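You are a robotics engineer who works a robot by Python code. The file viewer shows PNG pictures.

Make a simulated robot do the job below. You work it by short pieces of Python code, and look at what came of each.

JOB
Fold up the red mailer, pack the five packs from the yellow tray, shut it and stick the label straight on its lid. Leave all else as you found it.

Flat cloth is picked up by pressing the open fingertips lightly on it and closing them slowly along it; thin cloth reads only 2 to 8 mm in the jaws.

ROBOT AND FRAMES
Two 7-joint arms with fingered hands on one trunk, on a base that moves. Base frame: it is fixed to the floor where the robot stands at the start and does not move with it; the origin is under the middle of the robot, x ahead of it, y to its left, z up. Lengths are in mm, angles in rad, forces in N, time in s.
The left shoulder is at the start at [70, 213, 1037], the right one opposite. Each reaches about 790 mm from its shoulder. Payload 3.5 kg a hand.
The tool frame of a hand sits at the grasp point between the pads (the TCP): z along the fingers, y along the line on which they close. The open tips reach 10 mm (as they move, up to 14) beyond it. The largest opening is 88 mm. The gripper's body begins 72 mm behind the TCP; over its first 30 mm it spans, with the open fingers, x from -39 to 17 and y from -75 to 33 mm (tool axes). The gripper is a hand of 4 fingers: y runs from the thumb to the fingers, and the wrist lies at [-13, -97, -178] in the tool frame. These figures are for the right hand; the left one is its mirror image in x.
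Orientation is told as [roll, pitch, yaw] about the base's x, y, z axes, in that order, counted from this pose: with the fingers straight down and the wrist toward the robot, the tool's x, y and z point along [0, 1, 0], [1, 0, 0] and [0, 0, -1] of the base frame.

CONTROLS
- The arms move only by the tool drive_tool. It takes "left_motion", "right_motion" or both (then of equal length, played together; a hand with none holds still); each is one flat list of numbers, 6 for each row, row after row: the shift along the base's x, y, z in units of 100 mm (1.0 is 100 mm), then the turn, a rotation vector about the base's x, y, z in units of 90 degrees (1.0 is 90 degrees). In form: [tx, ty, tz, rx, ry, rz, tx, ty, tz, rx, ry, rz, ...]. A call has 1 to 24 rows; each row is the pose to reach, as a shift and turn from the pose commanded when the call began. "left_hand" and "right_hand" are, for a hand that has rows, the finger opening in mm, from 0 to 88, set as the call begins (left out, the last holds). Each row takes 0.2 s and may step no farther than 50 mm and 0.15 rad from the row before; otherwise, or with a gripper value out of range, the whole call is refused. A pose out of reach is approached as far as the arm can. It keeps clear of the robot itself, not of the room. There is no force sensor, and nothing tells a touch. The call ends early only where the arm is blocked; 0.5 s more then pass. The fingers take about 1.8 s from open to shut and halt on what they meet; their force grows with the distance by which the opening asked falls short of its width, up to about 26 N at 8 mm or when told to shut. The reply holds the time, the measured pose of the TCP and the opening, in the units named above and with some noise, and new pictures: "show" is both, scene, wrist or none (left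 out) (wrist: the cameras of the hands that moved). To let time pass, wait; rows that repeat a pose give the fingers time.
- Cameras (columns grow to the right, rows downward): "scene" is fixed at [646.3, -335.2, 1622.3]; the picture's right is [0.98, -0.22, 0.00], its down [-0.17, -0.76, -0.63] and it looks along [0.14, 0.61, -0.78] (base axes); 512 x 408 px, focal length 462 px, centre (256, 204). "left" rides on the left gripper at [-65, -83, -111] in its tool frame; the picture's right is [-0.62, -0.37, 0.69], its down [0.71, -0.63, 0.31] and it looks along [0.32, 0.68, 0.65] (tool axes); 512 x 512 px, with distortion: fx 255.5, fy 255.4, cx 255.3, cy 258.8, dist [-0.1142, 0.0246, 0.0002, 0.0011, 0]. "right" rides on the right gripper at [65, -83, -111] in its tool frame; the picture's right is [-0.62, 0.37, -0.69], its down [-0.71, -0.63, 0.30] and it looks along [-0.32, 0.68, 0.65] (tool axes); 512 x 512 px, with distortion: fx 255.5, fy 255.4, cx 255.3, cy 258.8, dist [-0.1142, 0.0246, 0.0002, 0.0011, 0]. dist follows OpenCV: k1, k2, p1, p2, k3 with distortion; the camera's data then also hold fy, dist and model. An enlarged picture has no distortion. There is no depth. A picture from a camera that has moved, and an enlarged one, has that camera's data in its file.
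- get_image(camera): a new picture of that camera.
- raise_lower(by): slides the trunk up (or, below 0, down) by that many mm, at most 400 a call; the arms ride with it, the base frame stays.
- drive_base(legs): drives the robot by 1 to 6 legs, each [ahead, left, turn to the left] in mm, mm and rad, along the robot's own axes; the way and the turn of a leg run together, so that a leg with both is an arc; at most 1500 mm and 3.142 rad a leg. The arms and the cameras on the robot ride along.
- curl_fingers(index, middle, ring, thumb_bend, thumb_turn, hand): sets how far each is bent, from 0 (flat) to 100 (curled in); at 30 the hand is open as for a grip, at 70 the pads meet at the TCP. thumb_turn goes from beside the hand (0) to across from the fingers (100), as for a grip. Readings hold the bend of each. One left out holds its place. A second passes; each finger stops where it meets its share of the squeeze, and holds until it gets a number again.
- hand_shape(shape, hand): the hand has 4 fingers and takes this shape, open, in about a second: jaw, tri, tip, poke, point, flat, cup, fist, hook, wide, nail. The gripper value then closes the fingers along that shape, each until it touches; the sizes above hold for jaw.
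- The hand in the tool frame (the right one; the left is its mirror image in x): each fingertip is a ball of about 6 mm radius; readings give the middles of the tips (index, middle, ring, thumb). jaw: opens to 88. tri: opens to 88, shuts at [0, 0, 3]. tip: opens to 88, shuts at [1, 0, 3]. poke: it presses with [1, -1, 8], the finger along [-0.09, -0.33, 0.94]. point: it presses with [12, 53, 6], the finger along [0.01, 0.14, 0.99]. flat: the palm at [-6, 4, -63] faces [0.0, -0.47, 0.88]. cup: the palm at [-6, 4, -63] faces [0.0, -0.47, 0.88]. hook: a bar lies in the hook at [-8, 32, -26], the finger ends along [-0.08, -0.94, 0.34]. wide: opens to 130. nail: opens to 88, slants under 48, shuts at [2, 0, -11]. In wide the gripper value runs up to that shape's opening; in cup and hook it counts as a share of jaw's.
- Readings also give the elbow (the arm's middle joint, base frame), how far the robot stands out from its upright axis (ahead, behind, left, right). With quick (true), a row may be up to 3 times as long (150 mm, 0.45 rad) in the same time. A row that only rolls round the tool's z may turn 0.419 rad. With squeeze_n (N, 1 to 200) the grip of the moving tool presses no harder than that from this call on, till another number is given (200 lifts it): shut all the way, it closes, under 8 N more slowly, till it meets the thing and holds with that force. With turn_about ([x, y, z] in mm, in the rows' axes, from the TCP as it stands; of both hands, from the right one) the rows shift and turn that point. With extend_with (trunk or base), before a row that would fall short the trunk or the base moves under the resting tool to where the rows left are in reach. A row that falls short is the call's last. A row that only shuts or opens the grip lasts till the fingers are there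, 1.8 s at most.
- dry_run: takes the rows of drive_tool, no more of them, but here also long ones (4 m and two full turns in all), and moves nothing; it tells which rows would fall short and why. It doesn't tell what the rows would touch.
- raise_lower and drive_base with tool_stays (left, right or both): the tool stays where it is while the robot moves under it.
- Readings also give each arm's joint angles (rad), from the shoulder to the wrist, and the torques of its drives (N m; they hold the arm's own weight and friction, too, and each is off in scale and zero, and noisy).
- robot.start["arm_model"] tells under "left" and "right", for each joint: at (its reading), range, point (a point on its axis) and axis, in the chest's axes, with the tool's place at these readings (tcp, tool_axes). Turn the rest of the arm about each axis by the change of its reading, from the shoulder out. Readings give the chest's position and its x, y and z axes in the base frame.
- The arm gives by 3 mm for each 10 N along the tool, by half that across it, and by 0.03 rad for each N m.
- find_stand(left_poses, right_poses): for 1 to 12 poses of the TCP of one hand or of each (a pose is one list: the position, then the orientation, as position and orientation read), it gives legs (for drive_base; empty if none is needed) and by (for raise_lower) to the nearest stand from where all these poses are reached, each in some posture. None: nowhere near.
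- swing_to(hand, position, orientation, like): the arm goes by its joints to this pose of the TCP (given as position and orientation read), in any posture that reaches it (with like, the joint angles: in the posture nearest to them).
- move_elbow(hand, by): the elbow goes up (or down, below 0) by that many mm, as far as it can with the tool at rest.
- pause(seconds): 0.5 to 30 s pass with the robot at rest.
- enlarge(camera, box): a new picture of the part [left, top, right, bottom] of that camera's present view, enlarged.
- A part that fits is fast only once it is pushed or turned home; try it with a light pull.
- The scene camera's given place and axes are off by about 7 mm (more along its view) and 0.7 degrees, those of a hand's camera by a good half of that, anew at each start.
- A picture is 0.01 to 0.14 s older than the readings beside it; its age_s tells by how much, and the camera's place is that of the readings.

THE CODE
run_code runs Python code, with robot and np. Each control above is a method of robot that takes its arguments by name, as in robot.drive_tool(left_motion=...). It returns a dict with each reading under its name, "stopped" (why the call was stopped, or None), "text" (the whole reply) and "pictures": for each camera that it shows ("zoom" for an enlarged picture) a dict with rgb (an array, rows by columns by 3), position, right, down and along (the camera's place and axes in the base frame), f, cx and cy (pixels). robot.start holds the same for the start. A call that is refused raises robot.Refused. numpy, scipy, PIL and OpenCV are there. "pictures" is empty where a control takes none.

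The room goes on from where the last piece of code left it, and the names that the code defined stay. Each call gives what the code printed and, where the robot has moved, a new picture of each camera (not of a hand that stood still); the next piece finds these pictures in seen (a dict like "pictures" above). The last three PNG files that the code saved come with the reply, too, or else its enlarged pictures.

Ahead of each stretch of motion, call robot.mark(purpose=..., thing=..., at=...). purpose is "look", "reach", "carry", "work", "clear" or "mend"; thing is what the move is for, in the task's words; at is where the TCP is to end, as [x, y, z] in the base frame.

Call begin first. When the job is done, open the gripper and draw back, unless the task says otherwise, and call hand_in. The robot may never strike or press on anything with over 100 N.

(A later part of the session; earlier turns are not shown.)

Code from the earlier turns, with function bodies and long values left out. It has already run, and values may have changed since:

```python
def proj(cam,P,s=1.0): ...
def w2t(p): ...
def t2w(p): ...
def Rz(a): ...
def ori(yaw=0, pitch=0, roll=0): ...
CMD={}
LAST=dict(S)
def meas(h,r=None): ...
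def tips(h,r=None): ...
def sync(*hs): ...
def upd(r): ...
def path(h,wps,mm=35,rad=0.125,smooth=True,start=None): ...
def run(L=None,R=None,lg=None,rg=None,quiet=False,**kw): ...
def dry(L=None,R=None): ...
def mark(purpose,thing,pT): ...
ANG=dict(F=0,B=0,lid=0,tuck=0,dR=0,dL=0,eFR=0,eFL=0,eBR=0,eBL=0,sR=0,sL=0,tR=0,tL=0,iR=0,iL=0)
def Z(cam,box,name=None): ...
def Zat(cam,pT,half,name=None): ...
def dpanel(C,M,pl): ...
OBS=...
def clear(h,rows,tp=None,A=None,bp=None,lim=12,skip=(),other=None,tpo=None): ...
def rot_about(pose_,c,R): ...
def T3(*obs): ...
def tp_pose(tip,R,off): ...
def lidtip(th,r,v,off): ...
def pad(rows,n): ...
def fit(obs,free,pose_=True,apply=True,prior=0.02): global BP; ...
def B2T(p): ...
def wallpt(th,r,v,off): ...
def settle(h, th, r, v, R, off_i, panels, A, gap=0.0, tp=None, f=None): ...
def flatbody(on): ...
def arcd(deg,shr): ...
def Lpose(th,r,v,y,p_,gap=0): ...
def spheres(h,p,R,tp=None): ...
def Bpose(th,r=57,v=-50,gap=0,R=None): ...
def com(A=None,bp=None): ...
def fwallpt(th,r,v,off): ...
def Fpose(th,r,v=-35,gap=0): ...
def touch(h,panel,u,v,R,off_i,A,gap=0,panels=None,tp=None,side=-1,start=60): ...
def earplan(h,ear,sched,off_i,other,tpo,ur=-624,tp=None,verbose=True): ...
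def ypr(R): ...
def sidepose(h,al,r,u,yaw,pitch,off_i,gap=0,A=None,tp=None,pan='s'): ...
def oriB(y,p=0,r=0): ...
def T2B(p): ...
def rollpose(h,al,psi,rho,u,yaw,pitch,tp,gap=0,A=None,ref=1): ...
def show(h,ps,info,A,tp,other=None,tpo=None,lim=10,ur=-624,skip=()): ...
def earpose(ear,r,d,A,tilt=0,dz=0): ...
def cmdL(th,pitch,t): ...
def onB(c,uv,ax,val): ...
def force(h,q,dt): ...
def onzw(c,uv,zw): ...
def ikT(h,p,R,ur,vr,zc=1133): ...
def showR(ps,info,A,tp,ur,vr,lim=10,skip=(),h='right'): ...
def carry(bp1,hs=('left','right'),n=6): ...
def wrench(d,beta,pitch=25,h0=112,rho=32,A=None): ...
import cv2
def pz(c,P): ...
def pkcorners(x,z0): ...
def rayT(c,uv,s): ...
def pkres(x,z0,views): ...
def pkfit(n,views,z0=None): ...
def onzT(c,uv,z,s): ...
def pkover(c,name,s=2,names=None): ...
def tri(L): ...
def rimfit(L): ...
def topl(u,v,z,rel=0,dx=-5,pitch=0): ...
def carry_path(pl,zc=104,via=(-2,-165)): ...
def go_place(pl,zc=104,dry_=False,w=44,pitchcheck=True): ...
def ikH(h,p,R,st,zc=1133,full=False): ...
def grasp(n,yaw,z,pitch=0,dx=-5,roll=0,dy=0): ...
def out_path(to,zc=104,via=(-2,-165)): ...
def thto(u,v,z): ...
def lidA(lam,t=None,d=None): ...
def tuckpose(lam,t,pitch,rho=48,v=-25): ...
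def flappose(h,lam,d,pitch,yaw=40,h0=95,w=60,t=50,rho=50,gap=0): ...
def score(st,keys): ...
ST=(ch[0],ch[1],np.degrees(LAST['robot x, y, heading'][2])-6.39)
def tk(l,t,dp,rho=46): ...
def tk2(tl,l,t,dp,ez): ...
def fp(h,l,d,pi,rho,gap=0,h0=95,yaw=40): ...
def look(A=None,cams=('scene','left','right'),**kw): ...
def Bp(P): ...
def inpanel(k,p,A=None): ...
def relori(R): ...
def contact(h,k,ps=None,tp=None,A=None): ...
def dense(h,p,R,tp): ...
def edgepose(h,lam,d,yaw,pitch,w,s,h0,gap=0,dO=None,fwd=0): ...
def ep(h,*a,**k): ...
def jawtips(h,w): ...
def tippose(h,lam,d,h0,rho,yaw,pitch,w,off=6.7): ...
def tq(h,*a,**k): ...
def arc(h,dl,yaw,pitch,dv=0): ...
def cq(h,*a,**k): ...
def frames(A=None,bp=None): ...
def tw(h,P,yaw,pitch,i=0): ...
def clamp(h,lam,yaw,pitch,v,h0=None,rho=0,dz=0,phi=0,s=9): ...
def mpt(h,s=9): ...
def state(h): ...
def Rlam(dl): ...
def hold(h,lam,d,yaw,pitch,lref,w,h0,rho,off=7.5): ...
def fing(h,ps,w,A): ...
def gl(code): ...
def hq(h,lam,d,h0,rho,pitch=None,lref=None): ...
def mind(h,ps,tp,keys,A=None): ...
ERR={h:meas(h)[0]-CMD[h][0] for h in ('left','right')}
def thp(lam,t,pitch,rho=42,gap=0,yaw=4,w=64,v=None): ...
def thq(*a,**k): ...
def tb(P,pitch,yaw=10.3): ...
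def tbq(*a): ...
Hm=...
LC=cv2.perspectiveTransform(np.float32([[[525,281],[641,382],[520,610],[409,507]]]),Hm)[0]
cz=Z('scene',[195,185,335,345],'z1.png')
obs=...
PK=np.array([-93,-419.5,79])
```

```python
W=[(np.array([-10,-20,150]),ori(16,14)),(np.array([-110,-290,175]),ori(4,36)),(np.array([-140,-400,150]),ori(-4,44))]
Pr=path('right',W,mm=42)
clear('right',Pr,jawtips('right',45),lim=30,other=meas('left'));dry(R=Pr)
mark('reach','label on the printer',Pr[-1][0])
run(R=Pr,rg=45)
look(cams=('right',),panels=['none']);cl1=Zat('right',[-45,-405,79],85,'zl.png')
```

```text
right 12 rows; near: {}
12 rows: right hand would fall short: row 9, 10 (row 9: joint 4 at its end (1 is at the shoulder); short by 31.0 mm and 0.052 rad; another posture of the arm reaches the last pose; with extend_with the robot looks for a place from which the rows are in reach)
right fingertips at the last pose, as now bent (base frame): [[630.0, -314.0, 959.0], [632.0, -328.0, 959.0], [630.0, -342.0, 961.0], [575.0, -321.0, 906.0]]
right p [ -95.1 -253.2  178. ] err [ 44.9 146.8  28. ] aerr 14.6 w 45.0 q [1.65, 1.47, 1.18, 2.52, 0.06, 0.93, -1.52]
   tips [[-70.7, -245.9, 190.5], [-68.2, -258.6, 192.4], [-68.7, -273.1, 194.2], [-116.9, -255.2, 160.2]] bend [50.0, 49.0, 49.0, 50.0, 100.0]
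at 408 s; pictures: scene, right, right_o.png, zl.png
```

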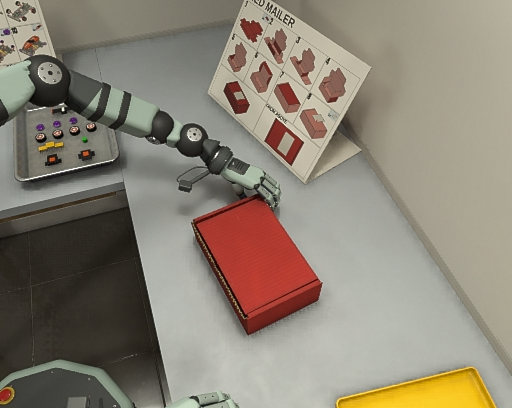

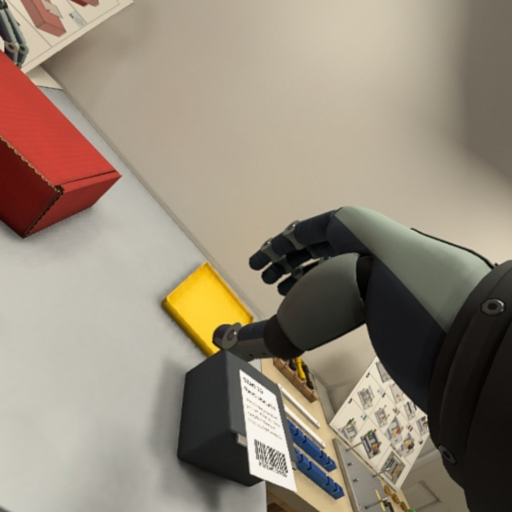

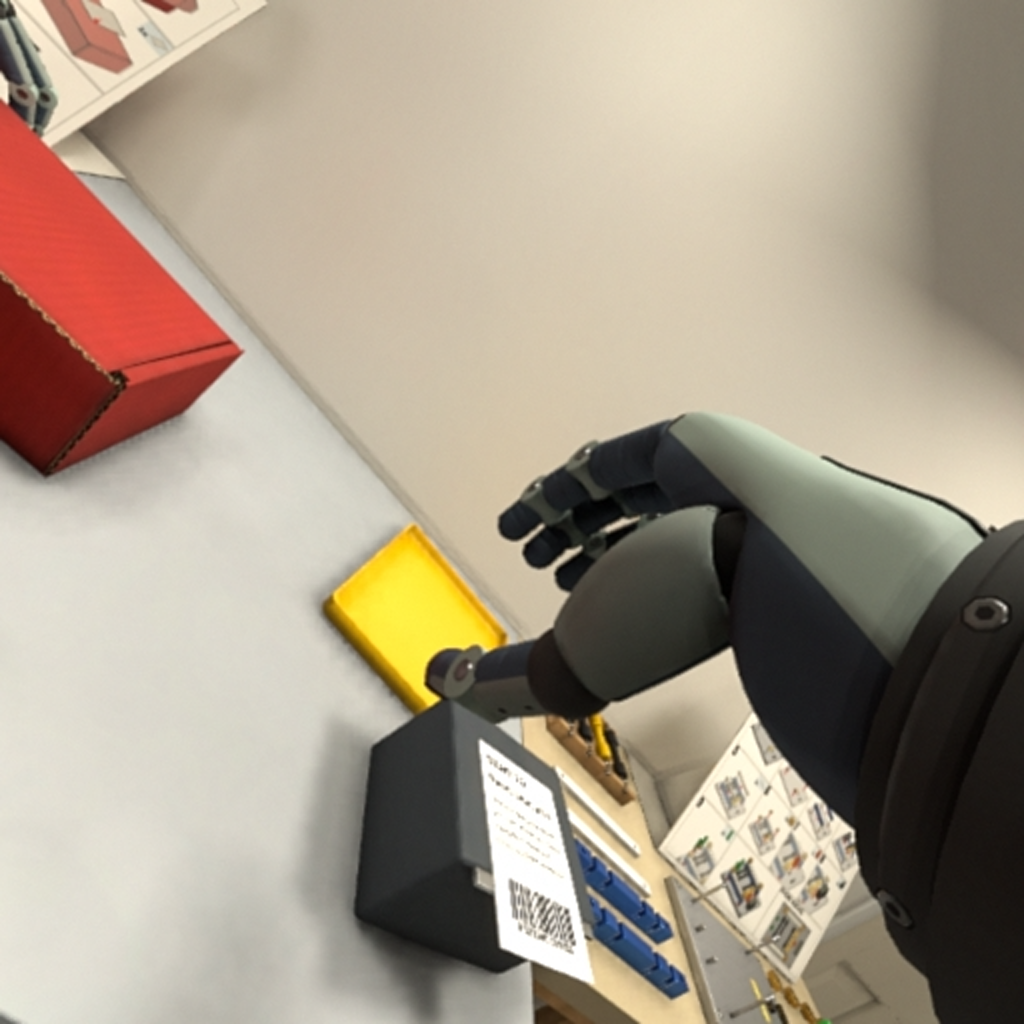

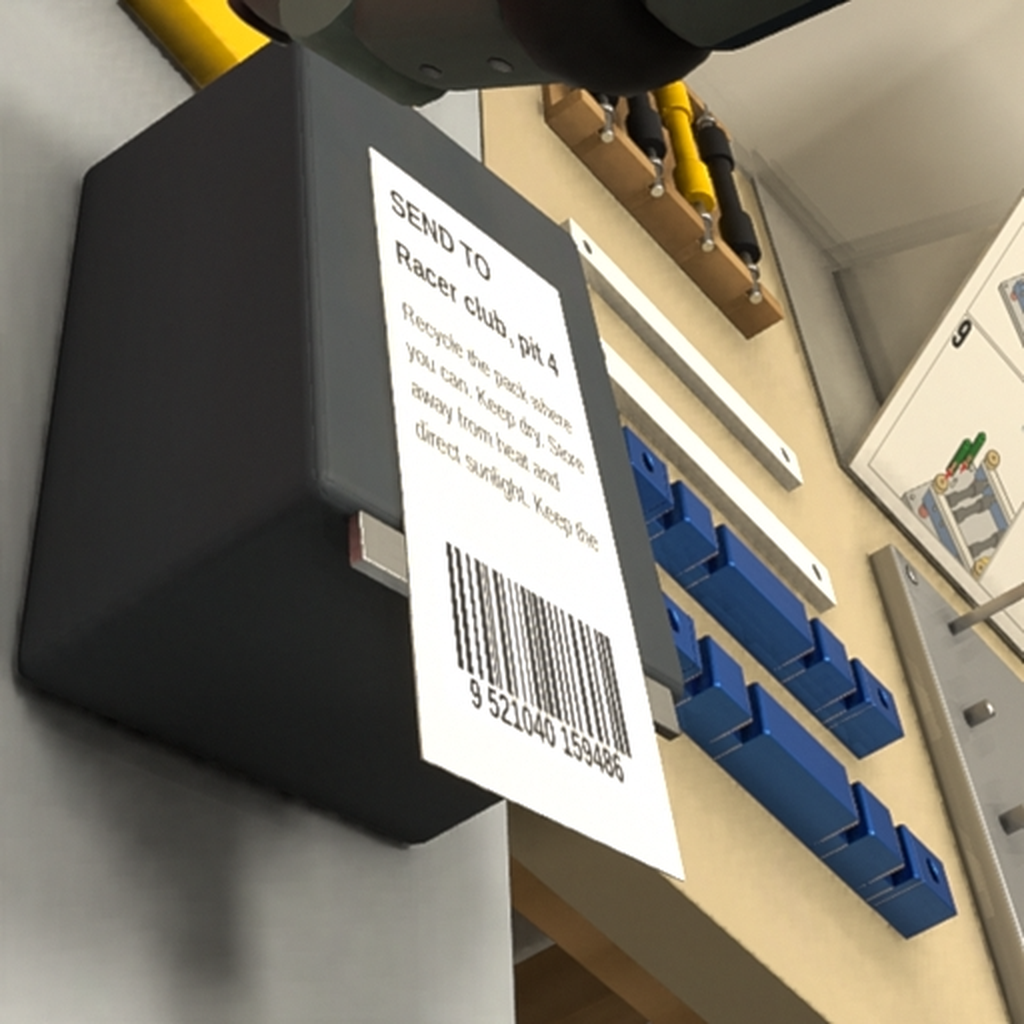

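```python
print(LAST['text'][:1500])
UV1=[(369,147),(559,291),(685,880),(422,757)]
for z in (76,79,82):
    Q=np.array([onzT(cl1,uv,z,2) for uv in UV1]);E=np.roll(Q,-1,0)-Q
    print(z,Q[:,:2].round(1).tolist(),np.linalg.norm(E,axis=1).round(1),np.degrees(np.arctan2(E[:,1],E[:,0])).round(1))
print('bar',[onzT(cl1,uv,78,2).round(1) for uv in [(360,512),(361,562),(680,735)]],'foot',[onzT(cl1,uv,0,2).round(1) for uv in [(20,678),(410,845),(84,178)]])
r=robot.dry_run(right_motion=[0,0,0,0,0,0]);print(r['text'],t2w(tips('right')).round(0))
```

```text
t: 408.2
left_position: [795.6, 265.2, 824.0]
left_orientation: [-0.001, -0.469, -0.655]
left_gripper_width: 44.5
left_shape: jaw
left_bend: [50.0, 50.0, 50.0, 51.0, 100.0]
left_fingertips: [[-4.4, 27.7, 2.6], [9.0, 27.5, 3.3], [23.8, 27.9, 0.2], [0.4, -29.4, 3.2]]
left_joint angles: [1.536, 0.627, 0.806, 1.079, -0.337, -0.279, -1.353]
left_joint torques: [17.68, 0.6, 4.83, -2.16, -1.2, 0.26, 0.02]
left_elbow: [425.7, 409.9, 1097.9]
right_position: [629.2, -172.0, 959.3]
right_orientation: [-0.007, -0.576, 0.214]
right_gripper_width: 45.0
right_shape: wide
right_bend: [50.0, 49.0, 49.0, 50.0, 100.0]
right_fingertips: [[4.8, 27.8, 3.1], [-8.1, 29.8, 2.2], [-22.5, 29.1, -0.3], [0.3, -28.1, 3.0]]
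right_joint angles: [1.651, 1.466, 1.183, 2.519, 0.061, 0.934, -1.522]
right_joint torques: [6.35, 0.09, 5.95, 1.02, -1.16, -0.06, 0.06]
right_elbow: [315.7, -473.9, 1119.5]
right hand out of reach, approached as far as the arm can: row 9 (row 9: joint 4 at its end (1 is at the shoulder); short by 30.0 mm and 0.052 rad)
right joints allow a turn about the tool's z of: [0.0, -2.094]
trunk travel left (down, up): [-693.0, 147.0]
robot x, y, heading: [143.0, 17.3, 0.096]
stands out: [723.0, 265.0, 444.0, 568.0]
chest position: [144.7, 15.0, 1127.9]
chest axes: [[0.9955, 0.0943, -0.0037], [-0.0943, 0.9955, -0.0002], [0.0037, 0.0005, 1.0]]
76 [[10.4, -359.1], [26.8, -434.1], [-84.8, -455.6], [-100.4, -381.5]] [ 76.7 113.7  75.7 113.1] [ -77.7 -169.1  101.9   11.4]
79 [[5.3, -355.9], [21.4, -429.3], [-87.9, -450.5], [-103.3, -377.9]] [ 75.1 111.3  74.2 110.8] [ -77.7 -169.1  101.9   11.4]
82 [[0.3, -352.7], [16.0, -424.6], [-91.1, -445.3], [-106.1, -374.2]] [ 73.6 109.   72.6 108.5] [ -77.7 -169.1  101.9   11.4]
bar [array([ -74.9, -361.8,   78. ]), array([ -82.6, -362.8,   78. ]), array([ -61.9, -458.1,   78. ])] foot [array([ -70.1, -358.6,    0. ]), array([ -47. , -470.3,    0. ]), array([  33.5, -335.7,    0. ])]
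every row is in reach
right fingertips at the last pose, as now bent (base frame): [[651.0, -162.0, 972.0], [654.0, -175.0, 973.0], [656.0, -189.0, 975.0], [605.0, -177.0, 941.0]] [[ 653. -162.  972.]
 [ 656. -174.  974.]
 [ 658. -189.  976.]
 [ 608. -176.  941.]]
at 408 s; pictures: scene
```

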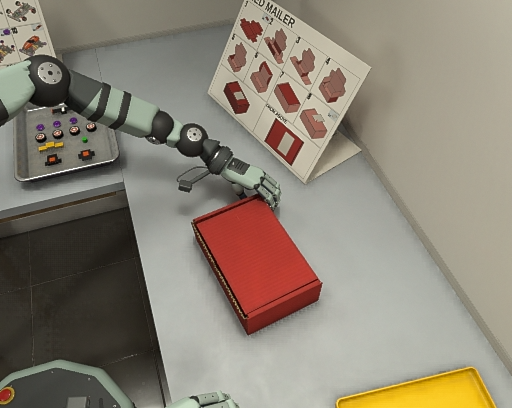

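```python
sync('right');CMD['right']=(CMD['right'][0]-np.array([2,0,1.5]),CMD['right'][1])
LY=11.4;LD=Rz(LY)@[1,0,0];NE=np.array([-92.6,-418.5,76.5])
for pi in (55,60,65,70):
    print(pi,[ikH('right',NE+LD*s_+[0,0,z_],ori(LY,pi),ST,1128) for s_,z_ in ((-35,12),(-20,5),(12,0),(12,60))])
W=[(np.array([-105,-345,150]),ori(11,48)),(NE-LD*32+[0,0,22],ori(LY,62))]
Pr=path('right',W,mm=34)
clear('right',Pr,jawtips('right',40),lim=30);dry(R=Pr);dry(R=Pr+path('right',[(NE+LD*12,ori(LY,65)),(NE+LD*12+[0,0,60],ori(LY,62))],mm=20,start=Pr[-1]))
```

```text
55 ['0/0.46', '0/0.54', '0/0.32', '0/0.40']
60 ['0/0.54', '0/0.44', '0/0.27', '0/0.51']
65 ['0/0.45', '0/0.37', '0/0.21', '0/0.37']
70 ['0/0.39', '0/0.30', '0/0.16', '0/0.30']
right 6 rows; near: {'label': (13.4, 't1', 4)}
6 rows: every row is in reach
right fingertips at the last pose, as now bent (base frame): [[633.0, -336.0, 905.0], [638.0, -349.0, 905.0], [639.0, -363.0, 907.0], [609.0, -349.0, 854.0]]
12 rows: every row is in reach
right fingertips at the last pose, as now bent (base frame): [[675.0, -323.0, 943.0], [680.0, -336.0, 943.0], [681.0, -350.0, 945.0], [651.0, -335.0, 892.0]]
at 408 s; pictures: scene
```

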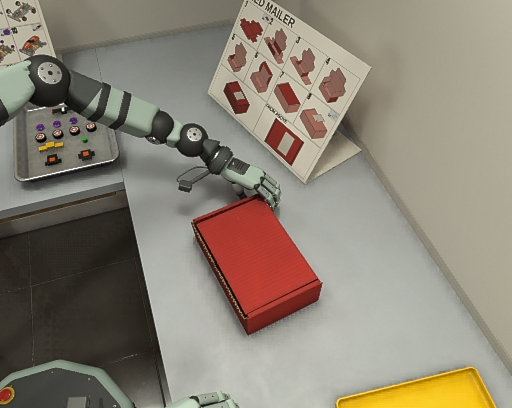

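```python
mark('reach','label on the printer',Pr[-1][0])
r=upd(robot.hand_shape(shape='tri',hand='right'));print(LAST['right_gripper_width'],LAST['right_fingertips'])
run(R=Pr,rg=36)
print(LAST['right_fingertips'])
look(cams=('right',),panels=['none']);cl2=Zat('right',NE+LD*25,75,'zl.png')
```

```text
87.5 [[6.9, 48.3, 2.9], [-6.7, 48.9, 4.4], [-22.3, -6.7, -42.3], [0.4, -49.5, 0.2]]
right p [-122.7 -424.   100.4] err [1.3 0.8 1.9] aerr 0.3 w 35.6 q [1.07, 1.42, 0.78, 1.73, -1.44, -0.08, -1.79]
   tips [[-108.7, -414.3, 119.2], [-106.9, -428.3, 119.4], [-161.9, -453.6, 117.2], [-132.2, -425.8, 78.0]] bend [54.0, 54.0, 96.0, 52.0, 100.0]
[[6.7, 23.9, 5.0], [-7.3, 23.6, 4.0], [-21.1, -5.8, -47.1], [0.1, -24.3, 1.9]]
at 412 s; pictures: scene, right, right_o.png, zl.png
```

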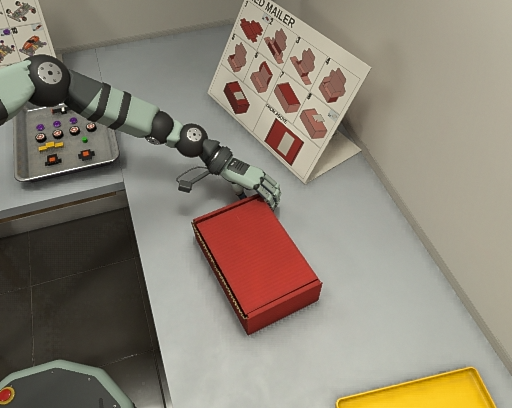

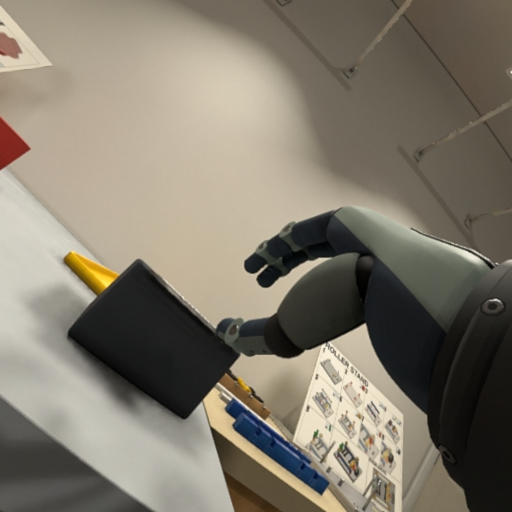

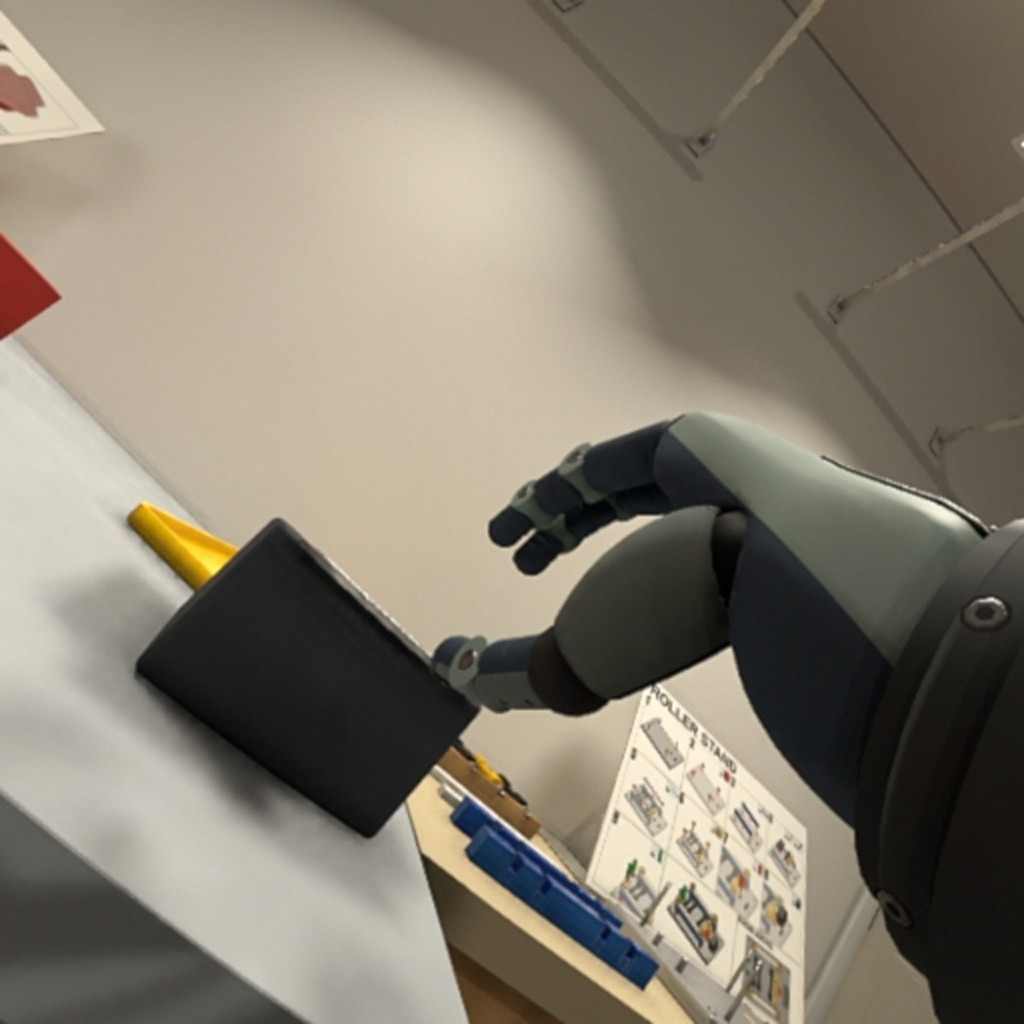

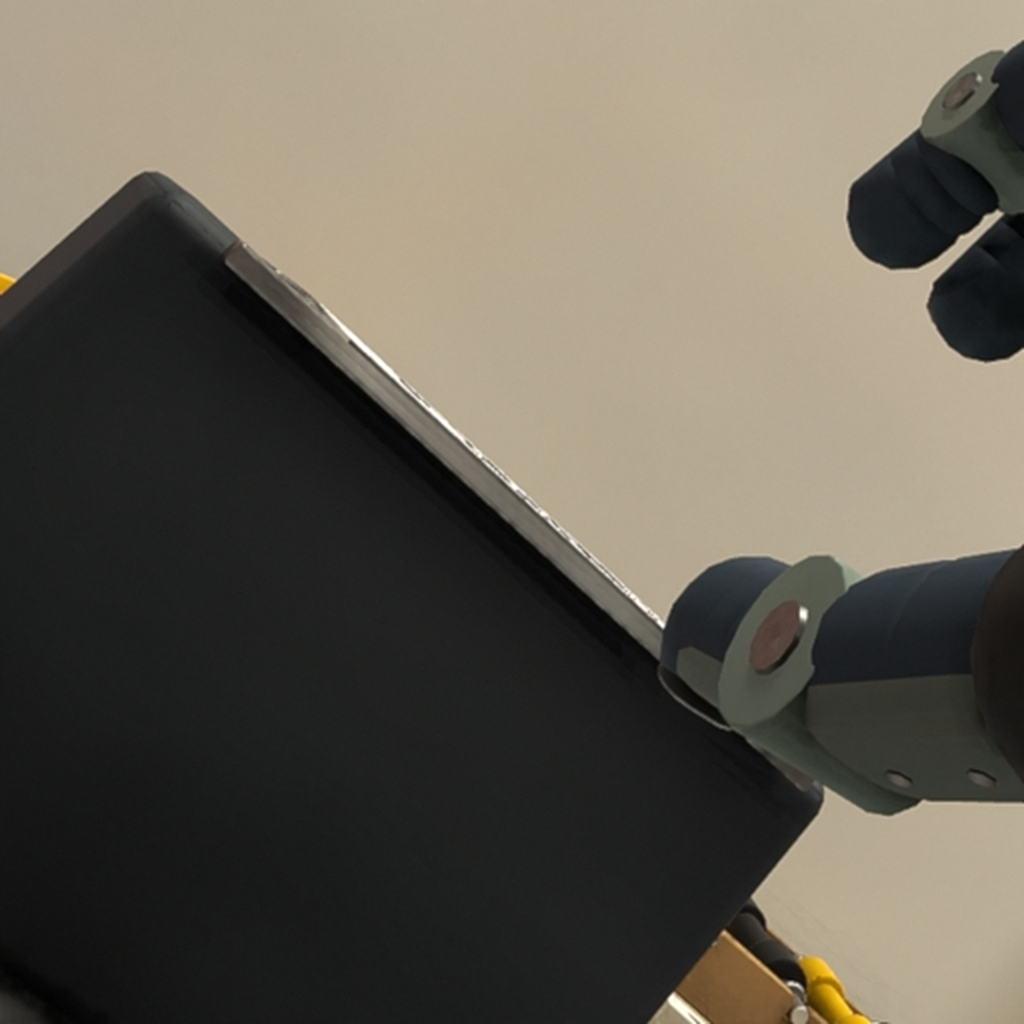

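```python
print('cam z',w2t(cl2['position']))
def tri2(prs):
    A_=np.zeros((3,3));b_=np.zeros(3);L_=[]
    for c_,uv in prs:
        o_,d_=rayT(c_,uv,2);M_=np.eye(3)-np.outer(d_,d_);A_+=M_;b_+=M_@o_;L_.append((o_,M_))
    x_=np.linalg.solve(A_,b_);return x_,[round(float(np.linalg.norm(M_@(x_-o_))),1) for o_,M_ in L_]
print('near-left',tri2([(cl1,(422,757)),(cl2,(349,342))]))
print('far-left',tri2([(cl1,(369,147)),(cl2,(319,305))]))
print('bar front-left top',tri2([(cl1,(361,562)),(cl2,(243,243))]))
print('foot',tri2([(cl1,(20,678)),(c_right,(138,672))]),tri2([(cl1,(410,845)),(c_right,(370,838))]))
for z in (76,77,78): print(z,[np.round(proj(cl2,t2w(onzT(cl1,uv,z,2)),2)[0]).tolist() for uv in UV1])
```

```text
cam z [-275.1 -391.    74.1]
near-left (array([ -98.3, -384.8,   74.3]), [0.7, 0.7])
far-left (array([  22.7, -370.1,   72.7]), [5.1, 5.1])
bar front-left top (array([ -77.8, -368.1,   74.3]), [0.9, 0.9])
foot (array([ -69.6, -359.4,    0.4]), [0.9, 0.9]) (array([ -46.9, -471.4,    1. ]), [1.5, 1.5])
76 [[248.0, 243.0], [574.0, 546.0], [815.0, 761.0], [329.0, 308.0]]
77 [[247.0, 233.0], [573.0, 536.0], [813.0, 746.0], [328.0, 291.0]]
78 [[246.0, 223.0], [571.0, 527.0], [810.0, 730.0], [326.0, 275.0]]
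at 412 s; pictures: none, as the robot has not moved
```

```python
Q=np.array([onzT(cl1,uv,74.3,2) for uv in UV1]);print(Q.round(1),np.linalg.norm(np.roll(Q,-1,0)-Q,axis=1).round(1))
NE=(Q[2]+Q[3])/2+[0.3,-0.7,0];print(NE)
ERR['right']=meas('right')[0]-CMD['right'][0]
GP=NE+LD*10+[0,0,1.5]
W=[(NE-LD*14+[0,0,6]-ERR['right'],ori(LY,65)),(GP-ERR['right'],ori(LY,66))]
Pr=path('right',W,mm=13)
print([(p+ERR['right']+R@[0,-24.3,1.9]).round(0).tolist() for p,R in Pr])
mark('reach','label on the printer',GP)
run(R=Pr)
print('TCP vs plan',meas('right')[0]-GP)
look(cams=('right',),panels=['none']);cl3=Zat('right',GP,45,'zl.png')
```

```text
[[  13.3 -360.9   74.3]
 [  29.9 -436.7   74.3]
 [ -83.  -458.6   74.3]
 [ -98.8 -383.6   74.3]] [ 77.6 115.   76.6 114.4]
[ -90.6 -421.8   74.3]
[[-124.0, -426.0, 66.0], [-114.0, -426.0, 58.0], [-102.0, -425.0, 54.0], [-89.0, -421.0, 53.0]]
right p [ -81.9 -419.4   75.9] err [0.2 1.2 2. ] aerr 0.1 w 35.6 q [0.68, 1.26, 1.27, 1.5, -1.4, -0.09, -1.74]
   tips [[-69.3, -410.0, 95.7], [-67.5, -423.9, 95.9], [-122.2, -449.1, 89.7], [-89.9, -420.9, 52.9]] bend [54.0, 54.0, 96.0, 52.0, 100.0]
TCP vs plan [-1.1  0.4  0.1]
at 413 s; pictures: scene, right, right_o.png, zl.png
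```

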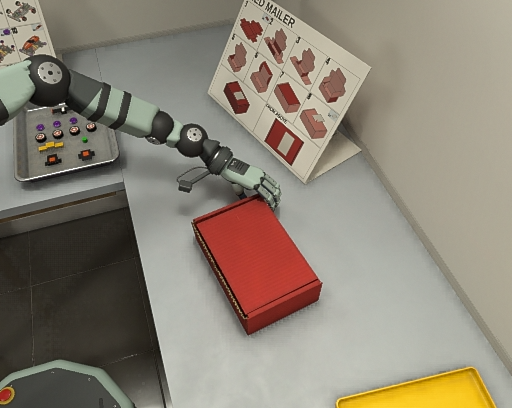

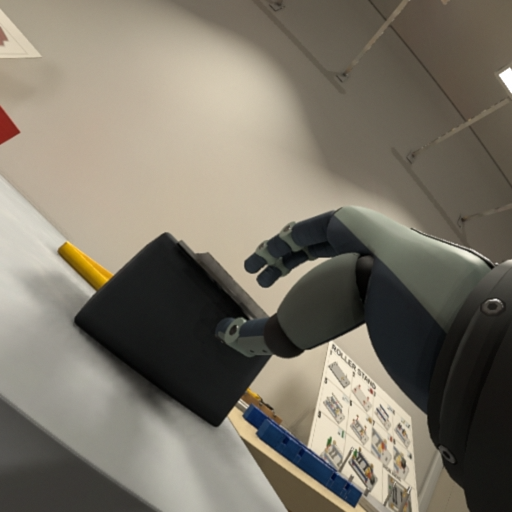

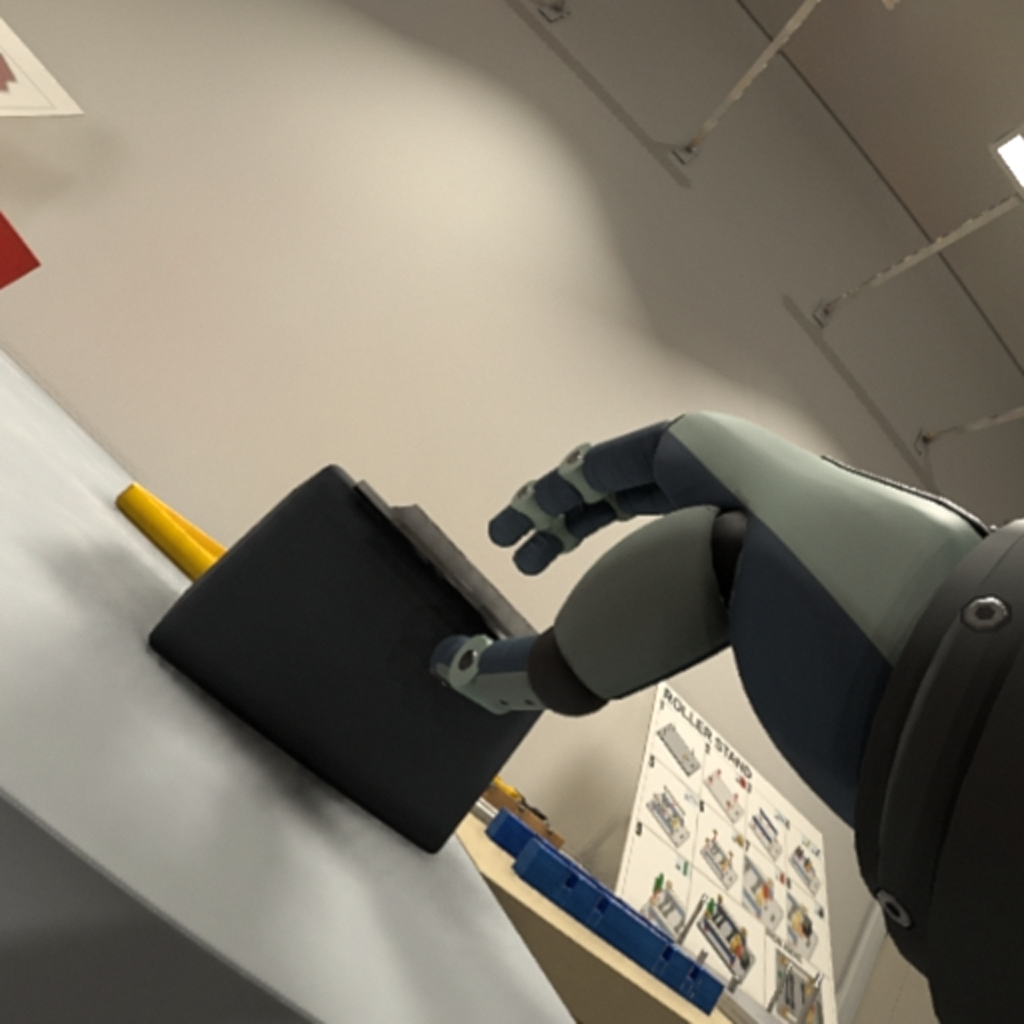

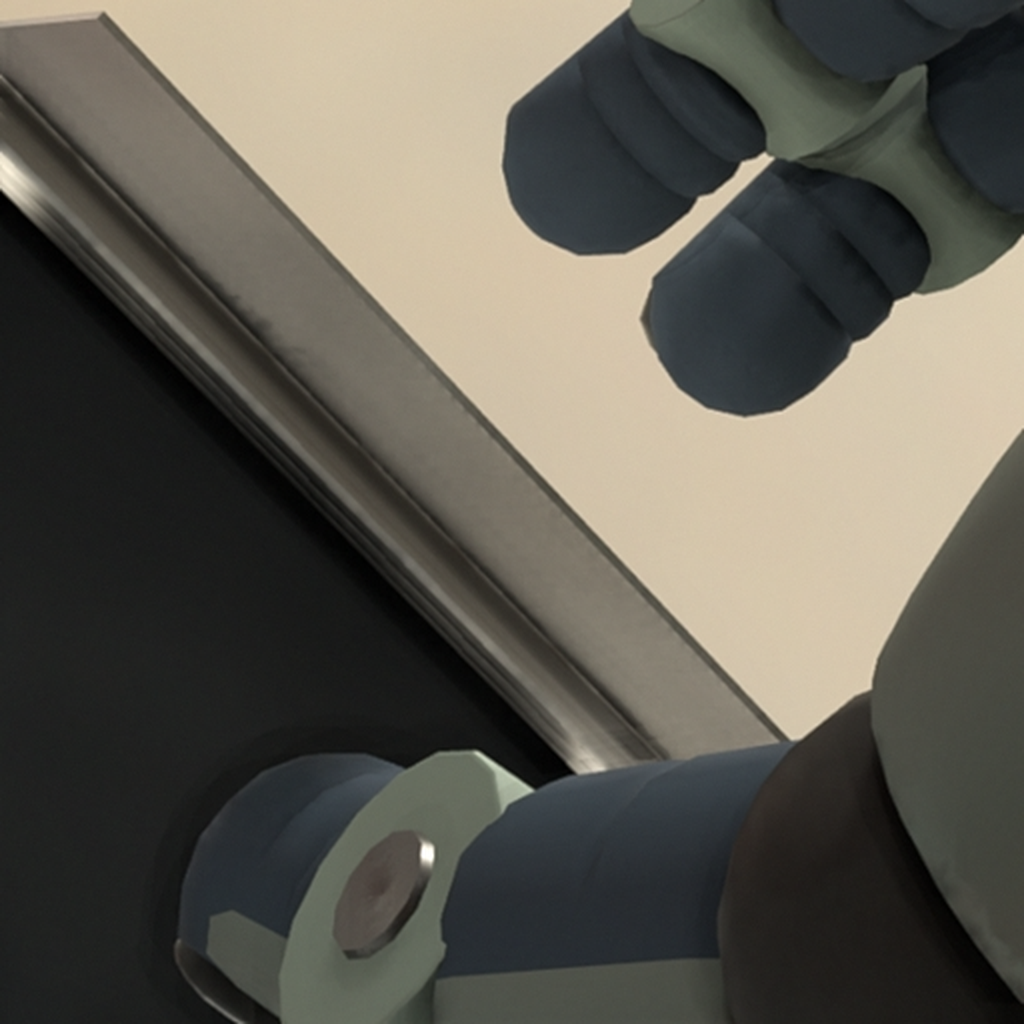

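```python
P_,e_=tri2([(cl1,(422,757)),(cl2,(349,342)),(cl3,(104,14))]);print(P_,e_,'pinch depth',(meas('right')[0]+meas('right')[1]@[0,0,3]-P_)@LD)
mark('work','label on the printer',GP)
run(R=[CMD['right']],rg=0,squeeze_n=6)
print(LAST['right_gripper_width'],LAST['right_fingertips'])
look(cams=('right',),panels=['none']);cl4=Zat('right',GP,45,'zl.png')
```

```text
[ -98.6 -384.5   74.6] [0.8, 0.8, 0.4] pinch depth 12.257702320849306
right p [ -82.  -420.9   76.6] err [ 0.2 -0.3  2.7] aerr 0.1 w 0.3 q [0.68, 1.26, 1.27, 1.5, -1.4, -0.08, -1.74]
   tips [[-78.3, -411.7, 78.4], [-77.3, -427.3, 80.2], [-124.0, -450.3, 91.2], [-83.0, -421.2, 69.7]] bend [70.0, 71.0, 97.0, 68.0, 100.0]
0.3 [[8.3, 3.8, 4.2], [-7.2, 4.6, 1.6], [-20.4, -5.7, -48.9], [-0.1, -6.8, 1.8]]
at 415 s; pictures: scene, right, right_o.png, zl.png
```

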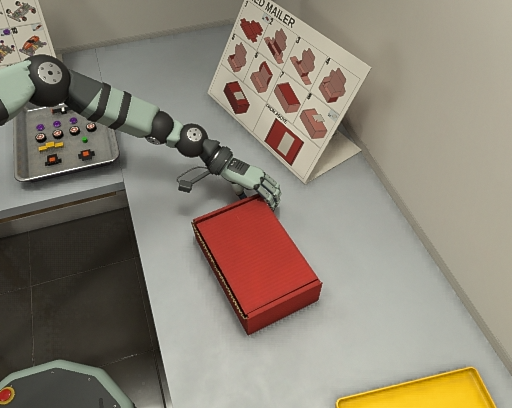

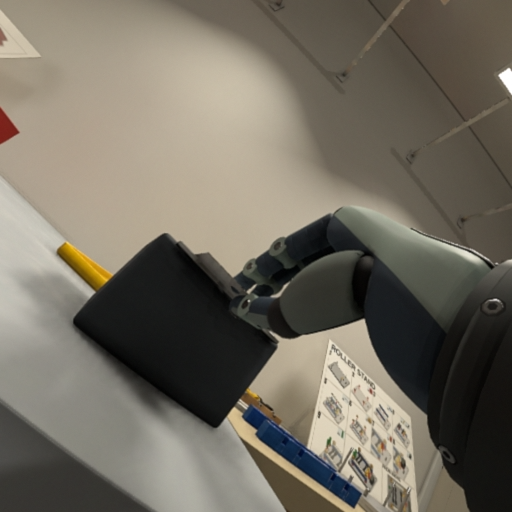

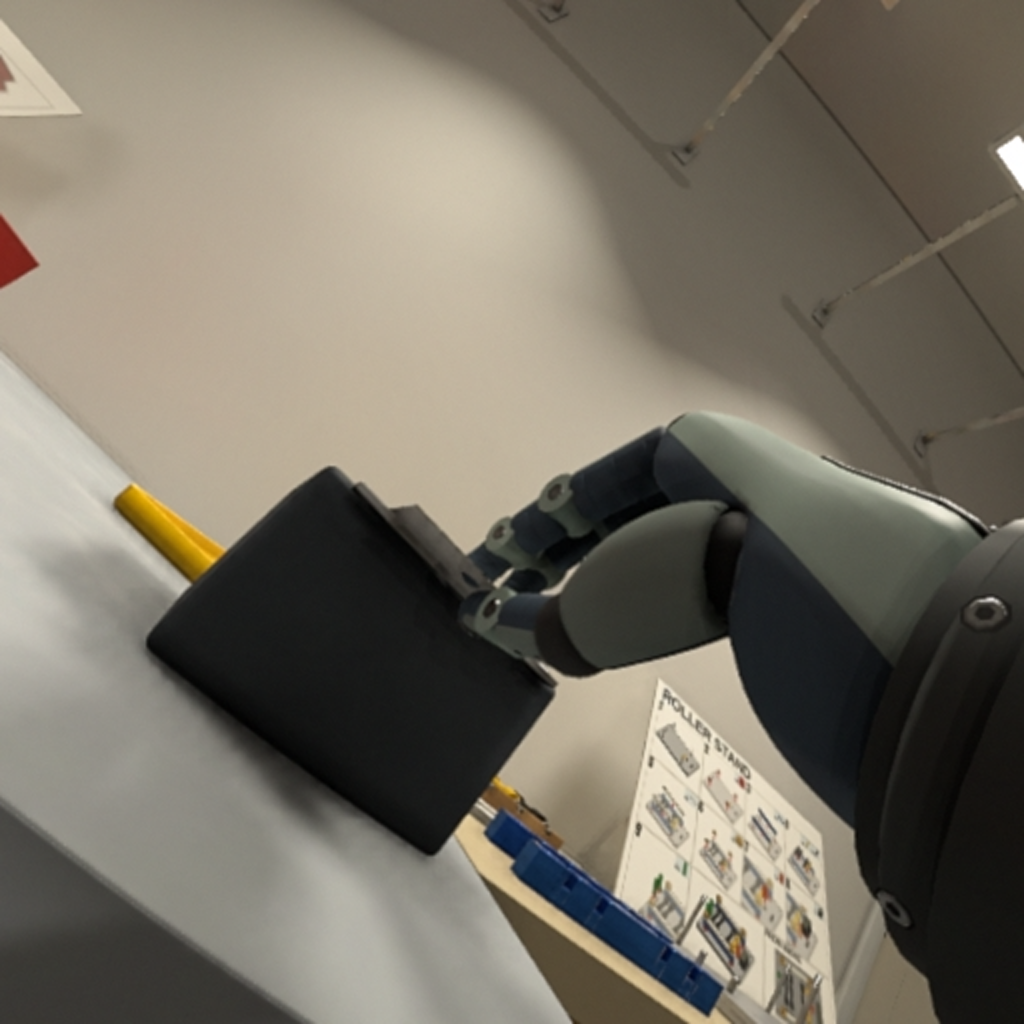

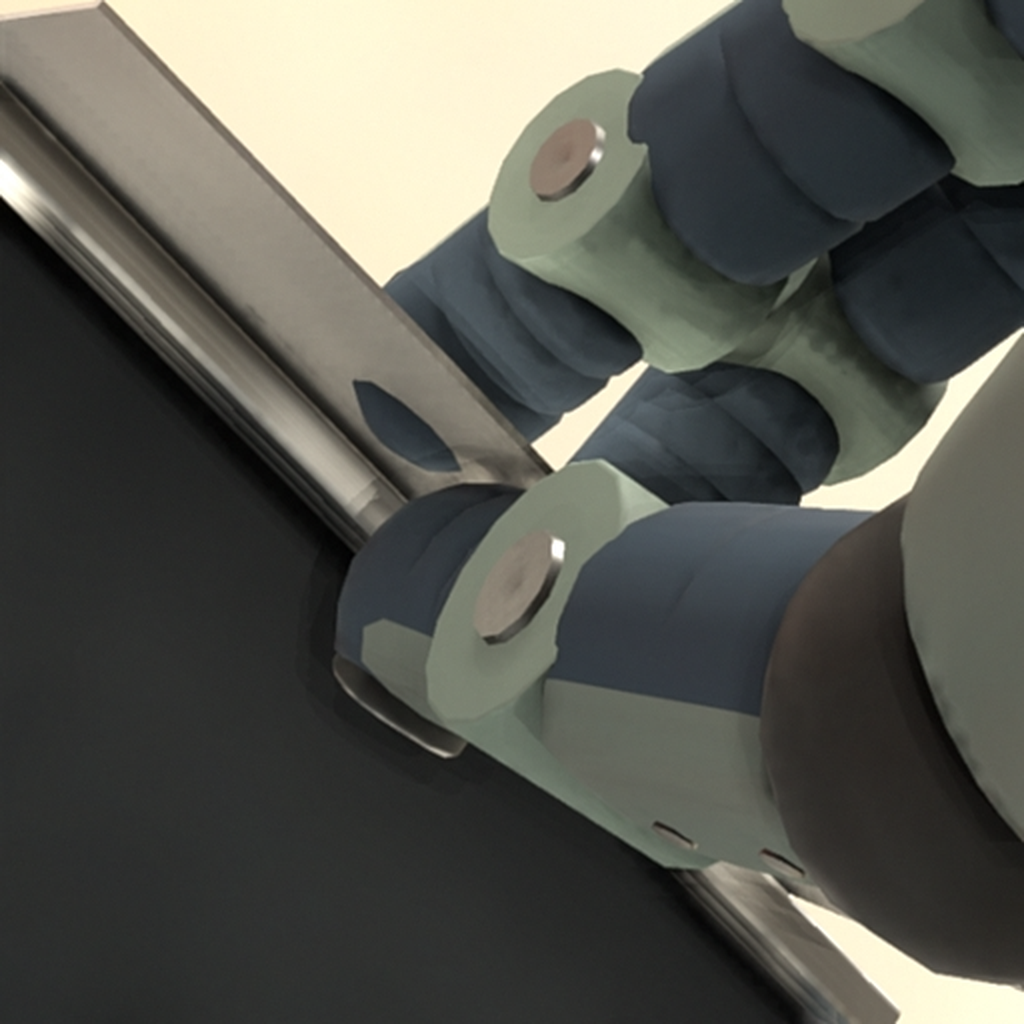

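```python
print(CMD, ERR)
print(meas('right'))
```

```text
{'left': (array([120.7, 161.9,  43. ]), array([[ 0.7,  0.6,  0.3],
       [ 0.7, -0.6, -0.3],
       [-0. ,  0.5, -0.9]])), 'right': (array([ -82.1, -420.6,   73.9]), array([[-0.2,  0.4,  0.9],
       [ 1. ,  0.1,  0.2],
       [ 0. ,  0.9, -0.4]]))} {'left': array([-2.8,  0.3,  0.5]), 'right': array([1.3, 0.8, 1.9])}
(array([ -82. , -420.9,   76.6]), array([[-0.2,  0.4,  0.9],
       [ 1. ,  0.1,  0.2],
       [ 0. ,  0.9, -0.4]]))
at 415 s; pictures: none, as the robot has not moved
```

```python
look(panels=['none'])
print(tips('right'), LAST['right_gripper_width'], LAST['right_joint angles'])
```

```text
[[ -78.3 -411.7   78.4]
 [ -77.3 -427.3   80.2]
 [-124.  -450.3   91.2]
 [ -83.  -421.2   69.7]] 0.3 [0.677, 1.26, 1.267, 1.504, -1.401, -0.084, -1.735]
at 415 s; pictures: scene_o.png, left_o.png, right_o.png
```

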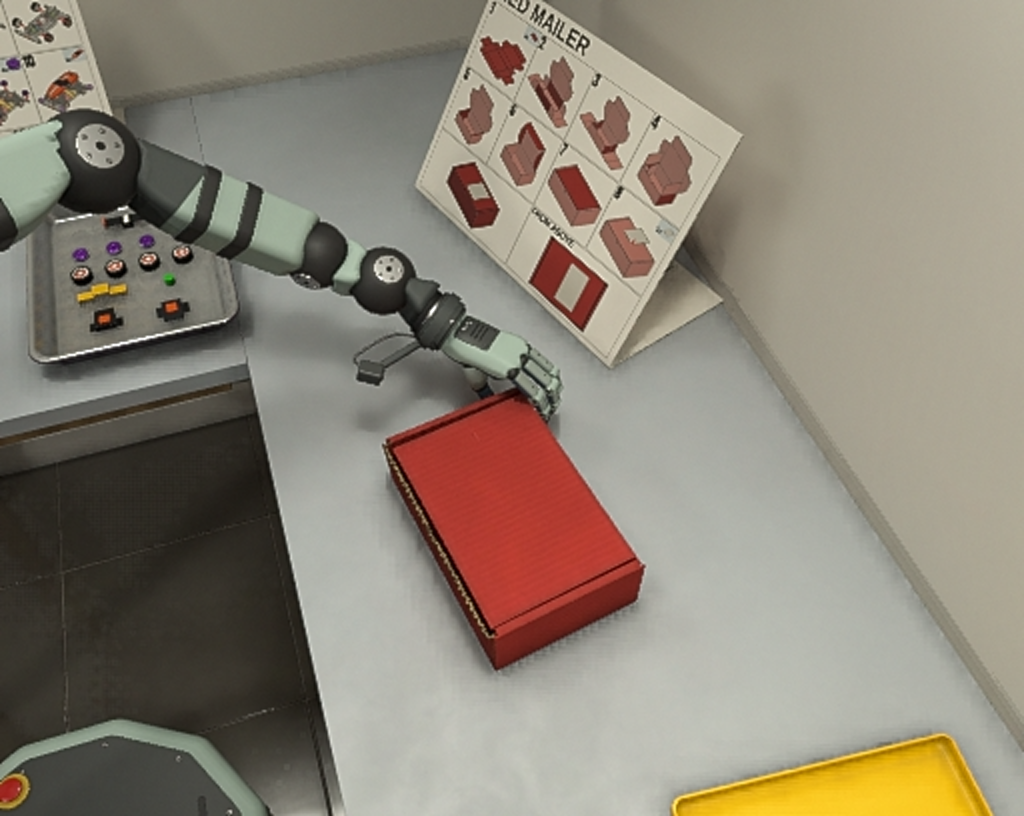

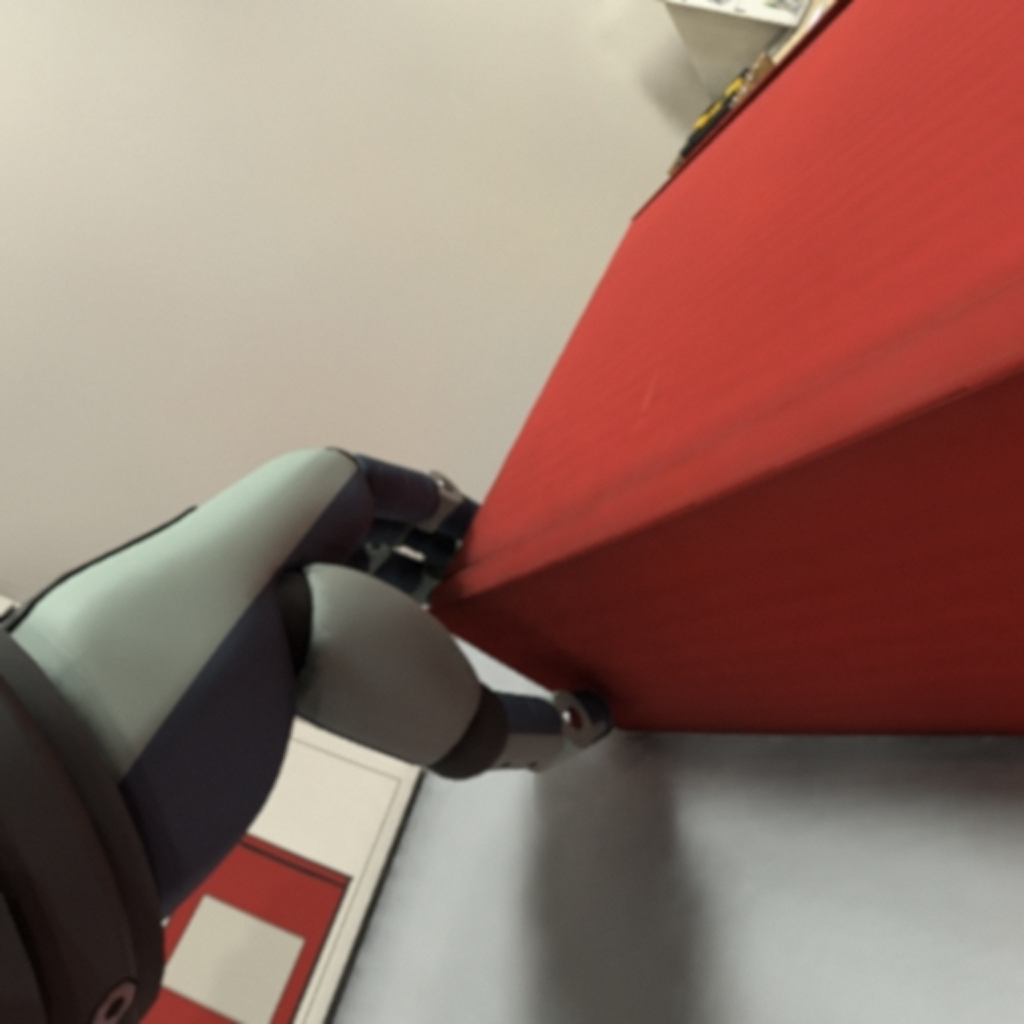

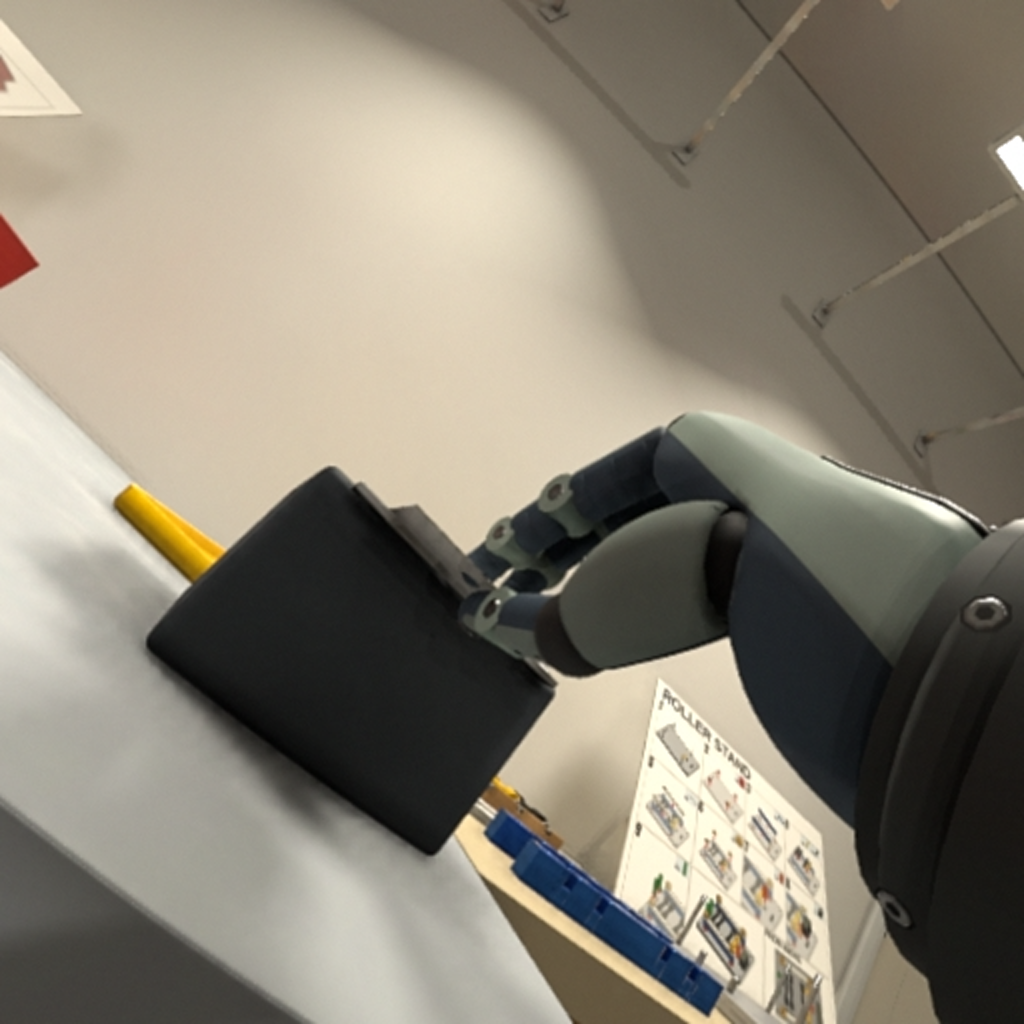

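```python
c=Z('right',[165,220,295,350],'zr.png')
p0,Rr=CMD['right']
wps=[(p0+[2,0,25],Rr),(p0+[15,8,70],ori(11.4,66)),((-30,-330,170),ori(10,66)),((10,-160,175),ori(9,66)),(B2T([-45,-20,170]),oriB(0,66))]
rows=path('right',wps)
dry(R=rows)
for p,R_ in rows[::2]+[rows[-1]]:
    print(p.round(0), ikH('right',p,R_,ST,1128))
```

```text
15 rows: every row is in reach
right fingertips at the last pose, as now bent (base frame): [[717.0, 118.0, 955.0], [719.0, 103.0, 955.0], [674.0, 76.0, 967.0], [713.0, 109.0, 945.0]]
[ -79. -420.  109.] 0/0.27
[ -55. -394.  157.] 0/0.24
[ -28. -325.  170.] 0/0.22
[  -9. -259.  173.] 0/0.06
[   6. -190.  175.] 0/0.16
[  14. -122.  175.] 0/0.23
[ 19. -53. 173.] 0/0.28
[ 21.  16. 170.] 0/0.30
[ 21.  16. 170.] 0/0.30
at 415 s; pictures: scene, zr.png
```

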